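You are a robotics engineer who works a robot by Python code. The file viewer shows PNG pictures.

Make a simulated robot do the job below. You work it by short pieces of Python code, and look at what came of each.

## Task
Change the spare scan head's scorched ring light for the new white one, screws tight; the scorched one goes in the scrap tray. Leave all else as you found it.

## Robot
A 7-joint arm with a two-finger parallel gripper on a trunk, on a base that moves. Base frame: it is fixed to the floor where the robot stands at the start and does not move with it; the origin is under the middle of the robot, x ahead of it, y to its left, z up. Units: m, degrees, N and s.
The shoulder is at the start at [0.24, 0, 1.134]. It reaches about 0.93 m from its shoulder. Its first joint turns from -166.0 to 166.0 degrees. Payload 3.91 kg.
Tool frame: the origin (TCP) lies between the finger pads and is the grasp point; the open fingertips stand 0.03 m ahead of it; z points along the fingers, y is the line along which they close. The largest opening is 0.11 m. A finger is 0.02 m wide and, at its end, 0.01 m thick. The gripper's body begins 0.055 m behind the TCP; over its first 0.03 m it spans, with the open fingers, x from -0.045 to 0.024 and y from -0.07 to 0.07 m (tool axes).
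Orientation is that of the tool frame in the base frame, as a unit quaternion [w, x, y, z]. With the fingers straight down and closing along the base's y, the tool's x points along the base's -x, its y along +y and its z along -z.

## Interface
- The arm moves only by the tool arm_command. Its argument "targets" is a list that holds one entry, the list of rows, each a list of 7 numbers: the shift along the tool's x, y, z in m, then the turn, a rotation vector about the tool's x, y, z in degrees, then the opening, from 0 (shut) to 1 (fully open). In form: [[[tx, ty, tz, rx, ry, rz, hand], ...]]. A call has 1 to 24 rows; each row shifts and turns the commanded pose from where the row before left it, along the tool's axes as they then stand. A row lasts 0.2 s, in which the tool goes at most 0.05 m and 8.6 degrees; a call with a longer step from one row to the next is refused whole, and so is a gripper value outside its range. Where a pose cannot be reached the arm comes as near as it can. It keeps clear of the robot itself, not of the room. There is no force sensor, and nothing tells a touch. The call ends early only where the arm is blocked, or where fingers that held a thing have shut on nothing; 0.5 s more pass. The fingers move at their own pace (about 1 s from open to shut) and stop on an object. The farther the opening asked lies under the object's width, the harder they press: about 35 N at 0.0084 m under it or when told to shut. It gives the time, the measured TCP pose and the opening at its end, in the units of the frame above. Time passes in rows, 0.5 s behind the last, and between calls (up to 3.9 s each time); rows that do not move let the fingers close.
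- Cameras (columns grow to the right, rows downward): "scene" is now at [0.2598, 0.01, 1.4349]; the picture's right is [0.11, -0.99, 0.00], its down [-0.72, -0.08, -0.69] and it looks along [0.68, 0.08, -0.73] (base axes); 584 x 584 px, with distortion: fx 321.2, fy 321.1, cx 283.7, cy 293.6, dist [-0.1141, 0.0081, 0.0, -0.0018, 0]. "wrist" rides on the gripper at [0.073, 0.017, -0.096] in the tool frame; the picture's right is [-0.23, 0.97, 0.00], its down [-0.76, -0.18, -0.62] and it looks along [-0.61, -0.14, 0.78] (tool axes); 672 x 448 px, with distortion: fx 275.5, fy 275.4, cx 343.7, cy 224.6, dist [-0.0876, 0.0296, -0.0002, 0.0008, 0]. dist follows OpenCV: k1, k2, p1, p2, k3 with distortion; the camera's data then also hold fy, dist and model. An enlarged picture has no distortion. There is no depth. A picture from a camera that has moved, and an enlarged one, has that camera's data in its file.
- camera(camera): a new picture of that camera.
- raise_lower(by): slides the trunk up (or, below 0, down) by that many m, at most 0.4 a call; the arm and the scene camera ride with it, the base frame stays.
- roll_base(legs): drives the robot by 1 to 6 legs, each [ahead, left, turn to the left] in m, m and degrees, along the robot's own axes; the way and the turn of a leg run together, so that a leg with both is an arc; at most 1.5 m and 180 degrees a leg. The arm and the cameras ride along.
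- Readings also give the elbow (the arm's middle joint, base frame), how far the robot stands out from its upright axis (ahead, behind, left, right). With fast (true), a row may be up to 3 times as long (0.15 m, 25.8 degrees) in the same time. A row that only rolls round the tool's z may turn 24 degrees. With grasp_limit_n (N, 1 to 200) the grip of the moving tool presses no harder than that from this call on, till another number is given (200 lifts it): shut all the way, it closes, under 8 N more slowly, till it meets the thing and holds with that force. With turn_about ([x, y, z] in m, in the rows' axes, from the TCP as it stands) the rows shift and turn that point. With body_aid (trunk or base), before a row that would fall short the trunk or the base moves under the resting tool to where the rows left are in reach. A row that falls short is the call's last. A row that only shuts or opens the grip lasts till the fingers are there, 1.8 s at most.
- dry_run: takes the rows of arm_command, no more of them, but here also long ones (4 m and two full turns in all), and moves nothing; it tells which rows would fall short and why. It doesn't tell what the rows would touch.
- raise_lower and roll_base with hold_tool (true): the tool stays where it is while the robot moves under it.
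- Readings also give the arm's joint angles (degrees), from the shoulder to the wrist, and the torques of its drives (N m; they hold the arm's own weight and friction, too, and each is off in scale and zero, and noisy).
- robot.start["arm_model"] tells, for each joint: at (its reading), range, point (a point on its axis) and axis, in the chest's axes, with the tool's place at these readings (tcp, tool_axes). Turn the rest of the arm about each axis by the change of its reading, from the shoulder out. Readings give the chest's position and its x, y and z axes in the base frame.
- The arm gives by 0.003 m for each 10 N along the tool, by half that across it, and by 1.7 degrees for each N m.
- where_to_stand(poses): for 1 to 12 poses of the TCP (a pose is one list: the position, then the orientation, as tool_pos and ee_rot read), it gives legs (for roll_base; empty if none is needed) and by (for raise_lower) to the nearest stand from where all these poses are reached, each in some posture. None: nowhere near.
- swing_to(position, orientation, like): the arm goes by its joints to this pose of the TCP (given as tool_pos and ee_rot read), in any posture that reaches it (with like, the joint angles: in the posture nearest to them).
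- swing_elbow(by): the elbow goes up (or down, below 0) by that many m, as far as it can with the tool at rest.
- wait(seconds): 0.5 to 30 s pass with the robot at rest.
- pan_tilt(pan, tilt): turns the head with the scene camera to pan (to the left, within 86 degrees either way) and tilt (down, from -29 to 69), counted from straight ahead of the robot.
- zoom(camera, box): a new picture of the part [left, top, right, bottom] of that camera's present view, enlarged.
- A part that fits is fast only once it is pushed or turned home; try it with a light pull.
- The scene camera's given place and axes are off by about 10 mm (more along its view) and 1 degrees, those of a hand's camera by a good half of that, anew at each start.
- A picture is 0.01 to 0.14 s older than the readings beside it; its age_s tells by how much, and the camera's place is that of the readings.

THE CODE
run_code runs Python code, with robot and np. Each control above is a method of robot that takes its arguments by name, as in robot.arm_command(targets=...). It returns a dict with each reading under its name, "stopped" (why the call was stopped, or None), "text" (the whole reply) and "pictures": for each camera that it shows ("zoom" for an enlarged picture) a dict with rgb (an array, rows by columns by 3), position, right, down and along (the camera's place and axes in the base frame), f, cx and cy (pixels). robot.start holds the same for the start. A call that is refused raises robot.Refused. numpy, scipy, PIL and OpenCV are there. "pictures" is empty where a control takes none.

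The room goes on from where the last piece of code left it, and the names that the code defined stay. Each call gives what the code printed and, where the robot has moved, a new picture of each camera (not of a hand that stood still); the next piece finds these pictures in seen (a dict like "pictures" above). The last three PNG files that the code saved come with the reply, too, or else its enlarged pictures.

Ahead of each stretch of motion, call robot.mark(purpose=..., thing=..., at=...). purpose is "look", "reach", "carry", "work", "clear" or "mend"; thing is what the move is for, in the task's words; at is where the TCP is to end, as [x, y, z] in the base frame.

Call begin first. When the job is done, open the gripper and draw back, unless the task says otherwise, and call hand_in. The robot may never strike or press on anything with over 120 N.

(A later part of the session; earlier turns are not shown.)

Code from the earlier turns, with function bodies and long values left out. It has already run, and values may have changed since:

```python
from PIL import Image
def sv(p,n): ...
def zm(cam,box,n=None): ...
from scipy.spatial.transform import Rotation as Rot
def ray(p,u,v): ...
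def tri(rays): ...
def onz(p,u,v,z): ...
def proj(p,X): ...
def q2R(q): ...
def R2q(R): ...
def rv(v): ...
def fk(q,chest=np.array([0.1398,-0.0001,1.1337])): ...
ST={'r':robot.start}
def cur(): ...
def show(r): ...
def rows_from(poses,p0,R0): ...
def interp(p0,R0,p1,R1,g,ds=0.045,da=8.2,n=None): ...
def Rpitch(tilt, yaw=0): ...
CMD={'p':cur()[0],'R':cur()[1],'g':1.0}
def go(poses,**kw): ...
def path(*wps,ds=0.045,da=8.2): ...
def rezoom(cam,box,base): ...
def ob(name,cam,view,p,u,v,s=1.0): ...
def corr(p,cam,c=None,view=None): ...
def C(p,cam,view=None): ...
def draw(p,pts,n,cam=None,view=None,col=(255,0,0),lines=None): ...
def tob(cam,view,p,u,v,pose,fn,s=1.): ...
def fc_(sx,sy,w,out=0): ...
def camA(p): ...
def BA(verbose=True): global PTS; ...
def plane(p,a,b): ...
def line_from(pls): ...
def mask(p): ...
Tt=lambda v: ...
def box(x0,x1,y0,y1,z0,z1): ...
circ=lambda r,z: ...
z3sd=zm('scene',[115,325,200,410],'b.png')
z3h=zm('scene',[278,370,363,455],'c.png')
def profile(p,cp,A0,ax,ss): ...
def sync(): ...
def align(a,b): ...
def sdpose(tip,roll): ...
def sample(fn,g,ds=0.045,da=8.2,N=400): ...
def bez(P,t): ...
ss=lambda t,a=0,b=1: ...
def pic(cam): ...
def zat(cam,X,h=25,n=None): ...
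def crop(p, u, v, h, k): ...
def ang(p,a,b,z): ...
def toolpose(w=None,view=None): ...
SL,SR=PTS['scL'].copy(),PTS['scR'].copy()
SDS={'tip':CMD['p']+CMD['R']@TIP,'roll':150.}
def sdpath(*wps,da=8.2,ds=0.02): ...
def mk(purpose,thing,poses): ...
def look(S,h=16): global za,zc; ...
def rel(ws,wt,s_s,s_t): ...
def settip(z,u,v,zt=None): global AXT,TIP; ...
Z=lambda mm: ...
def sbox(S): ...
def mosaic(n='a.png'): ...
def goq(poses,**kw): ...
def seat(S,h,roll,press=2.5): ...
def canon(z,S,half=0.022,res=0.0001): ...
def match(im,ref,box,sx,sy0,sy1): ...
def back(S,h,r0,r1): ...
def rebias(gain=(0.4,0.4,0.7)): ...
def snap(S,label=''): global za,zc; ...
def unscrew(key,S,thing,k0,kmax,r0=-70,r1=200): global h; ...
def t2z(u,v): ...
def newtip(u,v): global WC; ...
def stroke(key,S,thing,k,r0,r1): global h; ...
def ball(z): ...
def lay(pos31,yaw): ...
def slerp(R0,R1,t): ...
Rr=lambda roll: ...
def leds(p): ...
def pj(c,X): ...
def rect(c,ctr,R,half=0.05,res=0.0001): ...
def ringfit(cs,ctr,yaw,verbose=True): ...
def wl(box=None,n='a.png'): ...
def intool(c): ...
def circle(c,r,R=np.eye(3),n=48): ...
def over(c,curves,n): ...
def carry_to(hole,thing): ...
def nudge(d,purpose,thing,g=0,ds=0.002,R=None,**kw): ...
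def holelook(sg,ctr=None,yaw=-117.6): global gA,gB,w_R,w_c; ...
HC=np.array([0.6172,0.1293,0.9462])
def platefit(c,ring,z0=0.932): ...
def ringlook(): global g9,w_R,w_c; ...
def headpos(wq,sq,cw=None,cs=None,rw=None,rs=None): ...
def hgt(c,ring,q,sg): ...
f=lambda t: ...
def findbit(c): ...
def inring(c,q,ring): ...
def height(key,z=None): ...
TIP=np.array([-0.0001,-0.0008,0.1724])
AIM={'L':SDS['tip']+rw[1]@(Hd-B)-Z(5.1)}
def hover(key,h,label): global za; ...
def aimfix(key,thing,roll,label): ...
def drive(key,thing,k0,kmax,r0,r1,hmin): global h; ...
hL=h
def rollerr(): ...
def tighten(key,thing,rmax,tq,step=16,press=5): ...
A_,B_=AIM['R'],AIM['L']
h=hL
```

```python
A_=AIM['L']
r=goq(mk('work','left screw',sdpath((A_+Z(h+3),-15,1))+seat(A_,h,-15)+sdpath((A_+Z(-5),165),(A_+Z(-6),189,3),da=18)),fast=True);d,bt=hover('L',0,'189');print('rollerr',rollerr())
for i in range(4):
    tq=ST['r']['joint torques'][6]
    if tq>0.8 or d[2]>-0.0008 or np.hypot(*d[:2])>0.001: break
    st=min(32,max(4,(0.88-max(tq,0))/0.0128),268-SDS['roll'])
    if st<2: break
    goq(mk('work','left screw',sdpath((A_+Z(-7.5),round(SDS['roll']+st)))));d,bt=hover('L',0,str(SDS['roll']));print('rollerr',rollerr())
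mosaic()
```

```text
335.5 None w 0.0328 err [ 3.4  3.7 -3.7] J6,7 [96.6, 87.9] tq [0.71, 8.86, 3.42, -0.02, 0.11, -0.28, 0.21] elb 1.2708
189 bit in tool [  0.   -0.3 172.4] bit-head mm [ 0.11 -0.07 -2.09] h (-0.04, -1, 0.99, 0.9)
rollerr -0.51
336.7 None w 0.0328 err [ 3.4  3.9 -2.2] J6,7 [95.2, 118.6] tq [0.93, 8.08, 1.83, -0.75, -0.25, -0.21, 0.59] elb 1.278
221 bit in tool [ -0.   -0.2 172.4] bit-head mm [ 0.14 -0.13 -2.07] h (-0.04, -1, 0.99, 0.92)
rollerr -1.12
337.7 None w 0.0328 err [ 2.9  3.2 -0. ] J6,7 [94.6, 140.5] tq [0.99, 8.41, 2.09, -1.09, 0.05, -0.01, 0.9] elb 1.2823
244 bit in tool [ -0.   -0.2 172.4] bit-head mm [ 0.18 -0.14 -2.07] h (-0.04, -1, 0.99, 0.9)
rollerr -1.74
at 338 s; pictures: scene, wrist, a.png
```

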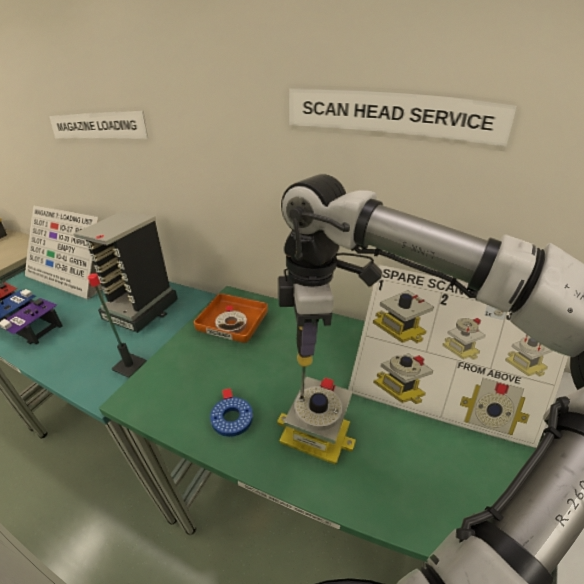

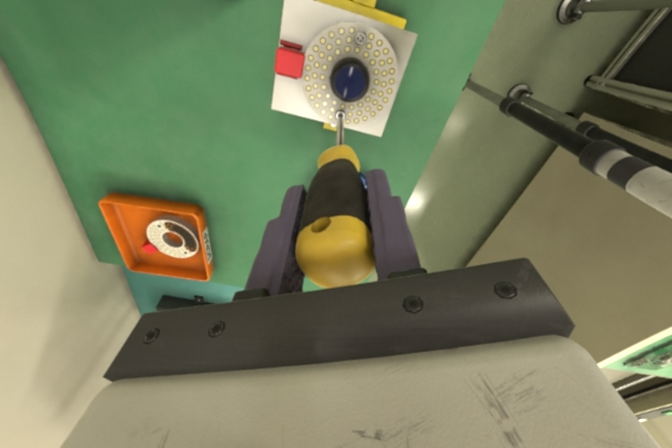

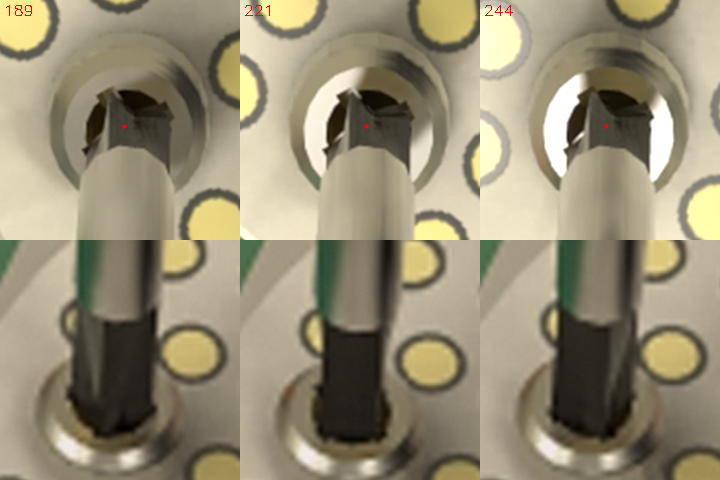

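```python
r=goq(mk('clear','left screw',sdpath((A_+Z(-5),241,1),(A_+Z(0),241,1),(A_+Z(8),241,2),(A_+Z(35),225,2))))
a8=C(zat('wrist',HC,62,'a.png'),'w');rw=ringfit(a8,HC,0);platefit(a8,rw)
c8=C(zat('scene',HC,38,'b.png'),'s');rs=ringfit(c8,HC,0);platefit(c8,rs,0.9315)
print((toolpose()[0]-CMD['p'])*1000,np.degrees(Rot.from_matrix(cur()[1]@CMD['R'].T).as_rotvec()))
```

```text
339.4 None w 0.0328 err [ 5.2  3.4 -7.9] J6,7 [101.0, 123.8] tq [0.49, 10.8, 7.98, -2.13, -0.02, -0.2, -0.04] elb 1.2781
ring [0.617  0.1307 0.947 ] [ 0.07 -0.11 -0.03] n 59 rms 0.12
plate [0.6174 0.1303 0.9329] [-0.07  0.   -0.14] 68 med 0.54 | ring-plate mm [-0.44  0.39 14.06] deg [ 0.13 -0.12  0.1 ]
ring [0.6165 0.1292 0.946 ] [0.06 0.18 0.09] n 56 rms 0.12
plate [0.617  0.1289 0.931 ] [-0.12 -0.28 -0.17] 72 med 0.3 | ring-plate mm [-0.48  0.29 14.92] deg [0.17 0.46 0.26]
[ 4.6752  3.1004 -7.7196] [ 0.1989  0.1046 -0.0291]
at 339 s; pictures: scene, wrist, a.png, b.png
```

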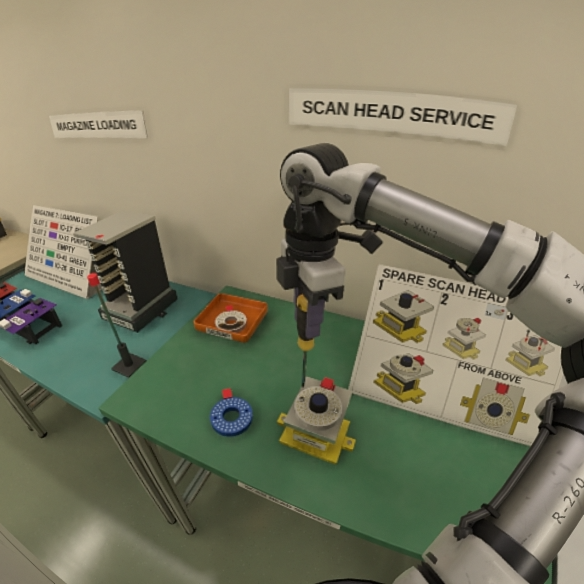

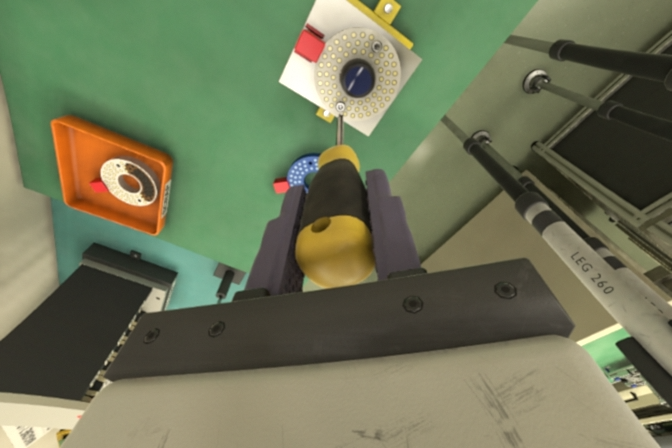

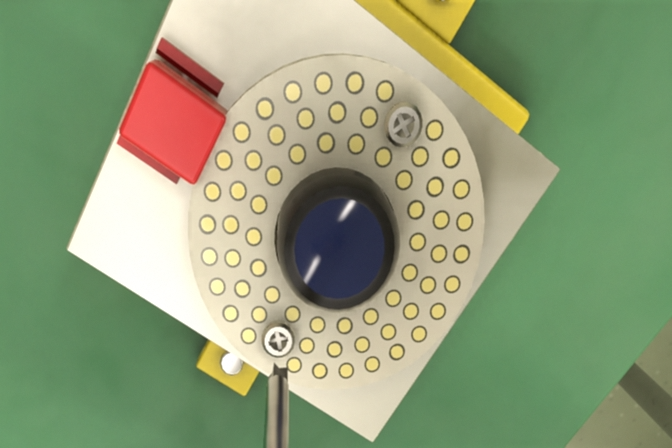

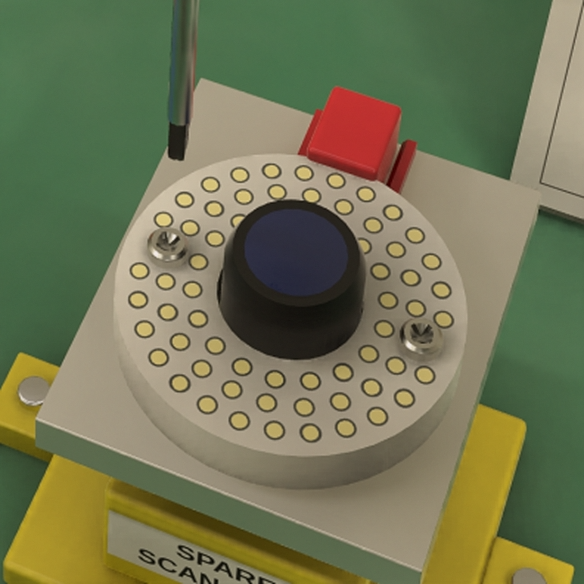

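```python
CMD['p']=CMD['p']+[0.0049,0.003,-0.008]
RF=Rpitch(9,-5.6);PF=np.array([0.559,0.549,0.8683])
p1=CMD['p'];pb=np.array([0.528,0.552,0.965]);A1=Rot.from_matrix((Rr(225)).T@CMD['R']).as_rotvec()
f=lambda t:(bez([p1,p1+[-0.02,0.12,0.035],pb+[0,-0.02,0.12],pb],t),Rpitch(90-81*t,-5.6*t)@rv([0,0,225*(1-np.interp(t,[0,0.8,0.92,1],[0,0.93,1,1]))])@Rot.from_rotvec(A1*(1-t)).as_matrix())
poses=sample(f,0,ds=0.04)+interp(pb,RF,[0.535,0.5515,0.89],RF,0,ds=0.026)
print(len(poses));print(np.array([np.r_[p,p+R@TIP,p+R@[0.09,0.02,-0.085]] for p,R,g in poses])[::2])
print(robot.dry_run(targets=[rows_from(poses[1::2]+[(PF,RF,0)],CMD['p'],CMD['R'])])['text'])
```

```text
33
[[0.6171 0.1741 1.1599 0.6237 0.174  0.9876 0.6734 0.1041 1.2473]
 [0.6126 0.1981 1.1632 0.6337 0.1977 0.9921 0.6775 0.1464 1.2572]
 [0.6071 0.2242 1.1637 0.6428 0.2233 0.995  0.6746 0.1945 1.2652]
 [0.601  0.2518 1.1616 0.6508 0.2505 0.9966 0.6643 0.2464 1.2697]
 [0.5943 0.2807 1.1571 0.6579 0.2786 0.9969 0.6468 0.3    1.2693]
 [0.5872 0.3101 1.1502 0.6641 0.3074 0.996  0.623  0.3531 1.2625]
 [0.5799 0.3399 1.1413 0.6695 0.3362 0.994  0.5946 0.4036 1.2483]
 [0.5725 0.3694 1.1304 0.6742 0.3646 0.9912 0.5634 0.4494 1.2265]
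 [0.5652 0.3982 1.1177 0.6782 0.3923 0.9876 0.5317 0.4891 1.1973]
 [0.5582 0.4258 1.1034 0.6816 0.4187 0.9832 0.5016 0.5213 1.1618]
 [0.5515 0.4519 1.0877 0.6845 0.4434 0.9782 0.4751 0.5453 1.1217]
 [0.5454 0.476  1.0707 0.687  0.4661 0.9728 0.4534 0.5608 1.079 ]
 [0.54   0.4975 1.0526 0.6891 0.4862 0.9669 0.4375 0.5679 1.0361]
 [0.5352 0.5168 1.0328 0.6912 0.504  0.9605 0.4275 0.5681 0.9942]
 [0.5296 0.5413 0.997  0.6944 0.5259 0.9488 0.4253 0.5727 0.9349]
 [0.5303 0.5518 0.94   0.6997 0.5344 0.9131 0.4347 0.5813 0.8644]
 [0.535  0.5515 0.89   0.7044 0.5341 0.8631 0.4394 0.581  0.8144]]
every row is in reach
at 339 s; pictures: scene, wrist
```

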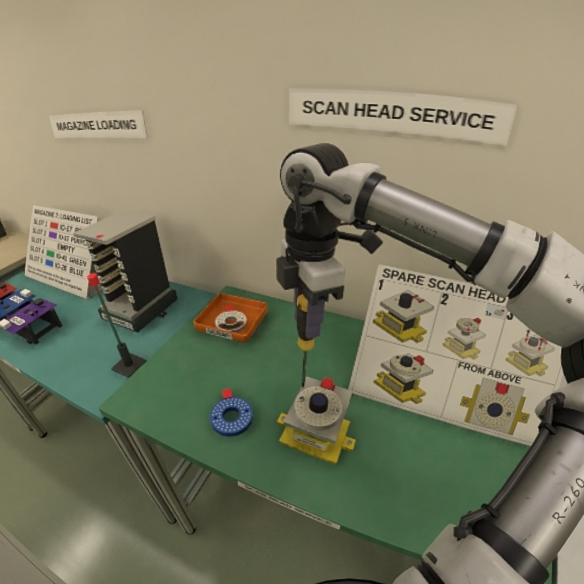

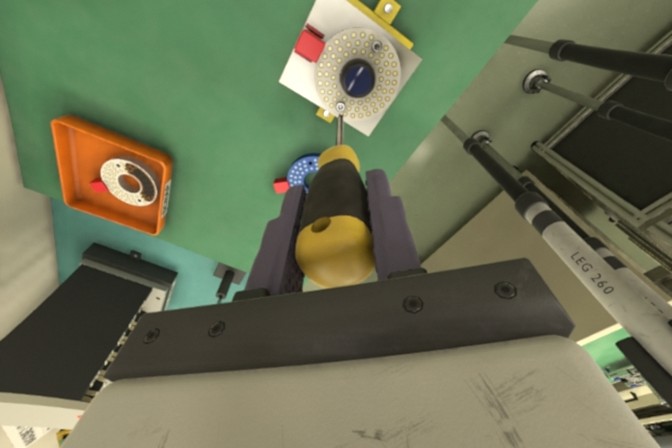

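```python
poses=sample(f,0,ds=0.04,da=12.6)+interp(pb,RF,[0.535,0.5515,0.893],RF,0,ds=0.02);print(len(poses))
r=go(mk('carry','screwdriver',poses),fast=True);print((toolpose()[0]-CMD['p'])*1000)
```

```text
24
stopped None; clock 344.8; tool_pos [0.5337, 0.5514, 0.8952]; ee_rot [0.646, 0.038, 0.762, -0.029]; width 0.0328; joint angles [-54.5, 97.7, -136.8, 75.1, -125.8, 106.5, -41.1]; joint torques [1.09, 19.53, 4.58, -2.2, -0.71, 0.75, -0.04]; elbow [0.4313, 0.3067, 1.1548]; chest position [0.1402, -0.0005, 1.1343]; 
err mm [-1.3 -0.1  2.2] deg [0.3211 0.4038 0.1291]
[-1.5124  0.4683  2.649 ]
at 345 s; pictures: scene, wrist
```

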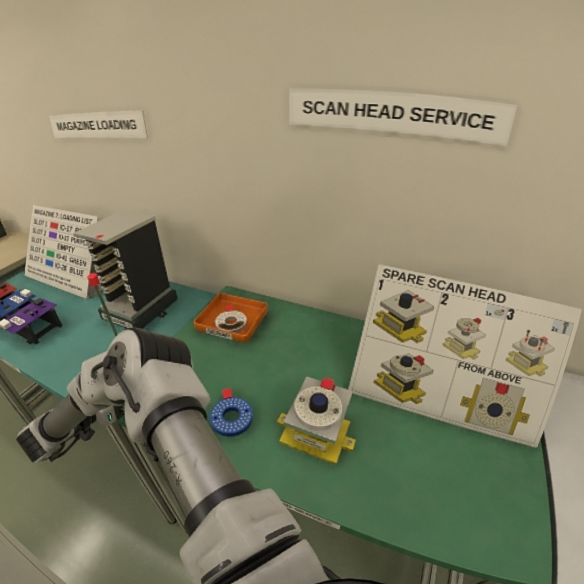

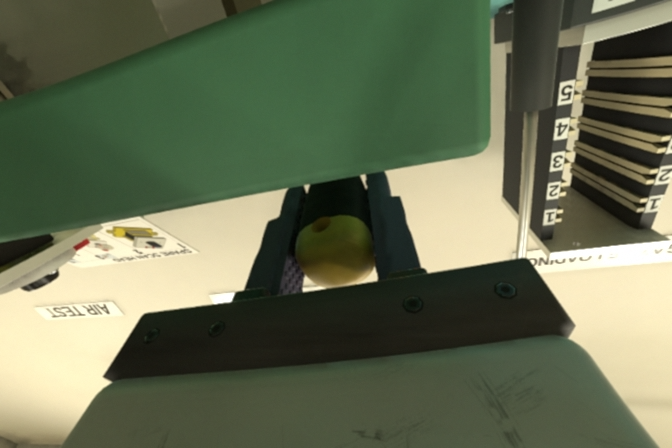

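```python
CMD['p']=CMD['p']+[-0.001,0,0.0018]
r=go(mk('carry','screwdriver',path((PF+Z(17),RF,0,0.009),(PF,RF,0,0.0028))),grasp_limit_n=10)
```

```text
stopped None; clock 347.0; tool_pos [0.5589, 0.5495, 0.8683]; ee_rot [0.648, 0.037, 0.76, -0.029]; width 0.0333; joint angles [-53.9, 94.7, -138.9, 71.5, -127.7, 103.4, -40.9]; joint torques [0.63, 18.86, 4.14, -2.63, -0.47, 0.53, -0.03]; elbow [0.4317, 0.3069, 1.1383]; chest position [0.1402, -0.0004, 1.1343]; 
err mm [-0.1  0.5  0. ] deg [0.2311 0.0848 0.215 ]
at 347 s; pictures: scene, wrist
```

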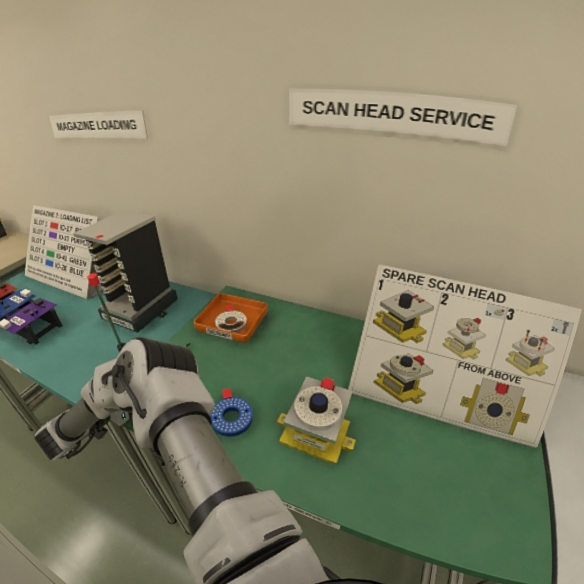

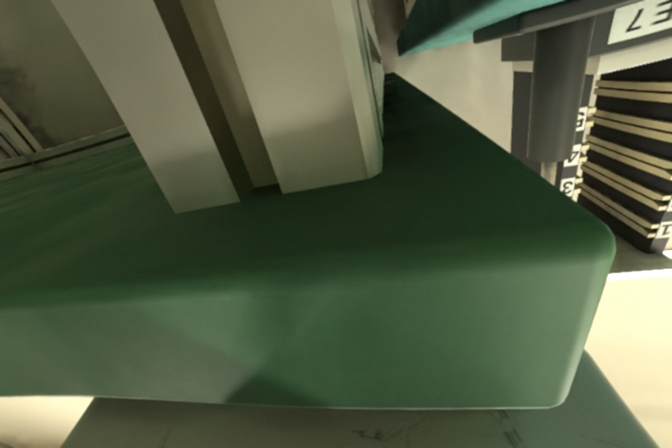

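```python
p1=PF-RF[:,2]*0.05+Z(8);pe=np.array([0.44,0.545,1.0]);Re=Rpitch(60,-5)
f=lambda t:(bez([p1,p1+[-0.04,0.003,0.02],pe],t),slerp(RF,Re,ss(t,0.1,1)))
r=go(mk('clear','screwdriver',[(PF,RF,0.55)]+path((PF-RF[:,2]*0.01+Z(3),RF,0.55),(p1,RF,0.55,0.02))+sample(f,1.0,ds=0.03)),grasp_limit_n=200)
a=zm('scene',[115,325,200,410]);Image.fromarray(np.hstack([z3sd['rgb'],a['rgb']])).save('a.png')
b=zm('scene',[278,370,363,455]);Image.fromarray(np.hstack([z3h['rgb'],b['rgb']])).save('b.png')
c=zm('wrist',[50,195,190,310],'c.png')
```

```text
stopped None; clock 350.8; tool_pos [0.4401, 0.5447, 0.9999]; ee_rot [0.257, 0.043, 0.965, -0.009]; width 0.11; joint angles [-36.5, 107.5, -102.0, 88.8, -95.7, 97.1, -52.3]; joint torques [0.05, 15.52, 7.48, -1.75, -0.49, 0.26, 0.03]; elbow [0.4966, 0.2332, 1.2345]; chest position [0.1394, 0.0007, 1.135]; 
err mm [ 0.1 -0.3 -0.1] deg [ 0.2866  0.1616 -0.0301]
at 351 s; pictures: scene, wrist, a.png, b.png, c.png
```

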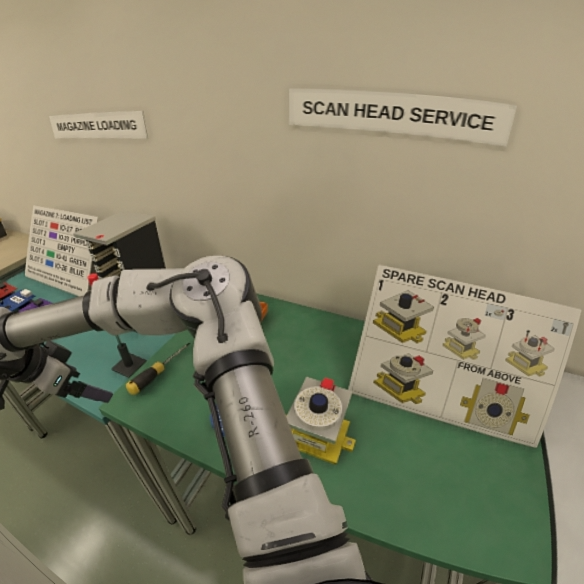

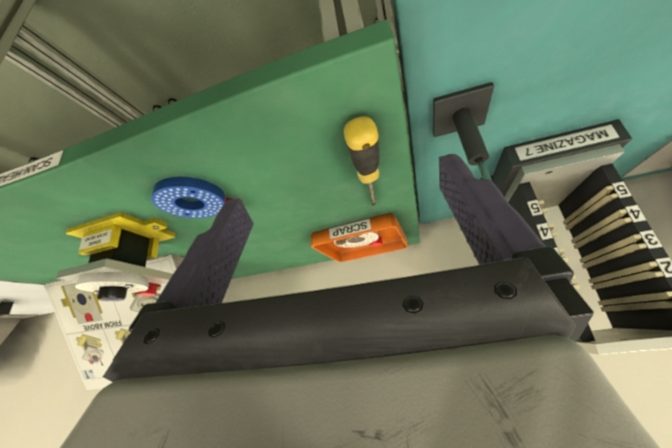

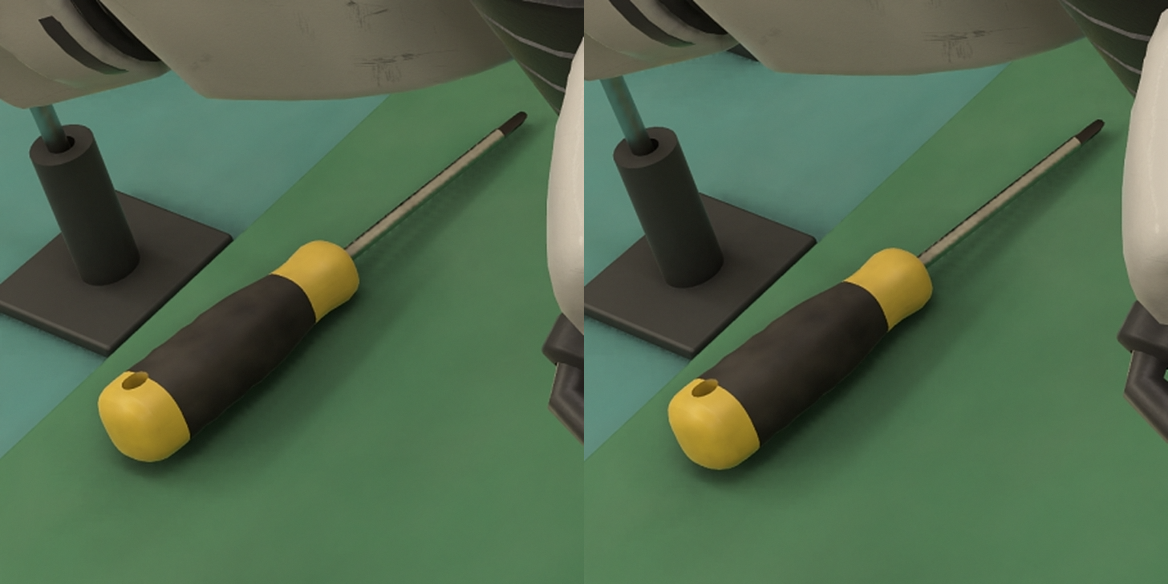

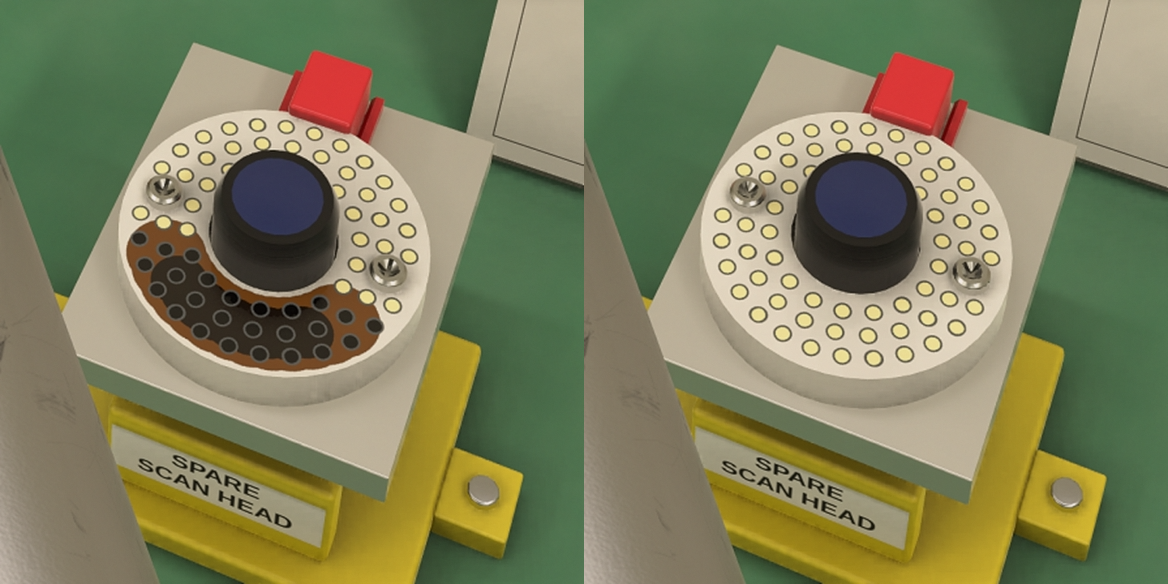

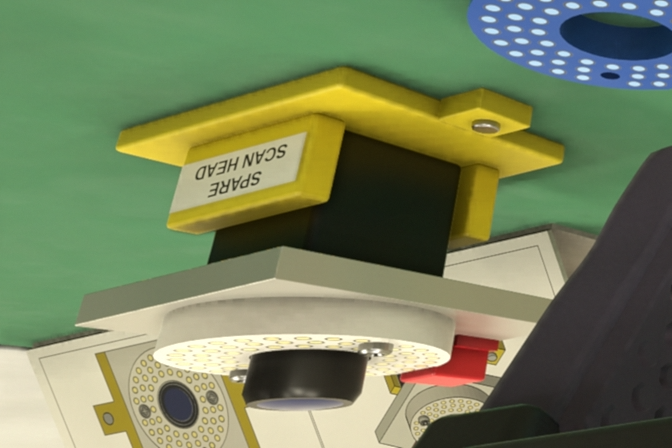

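Request:
hand_in()

```text
Handed in.
```

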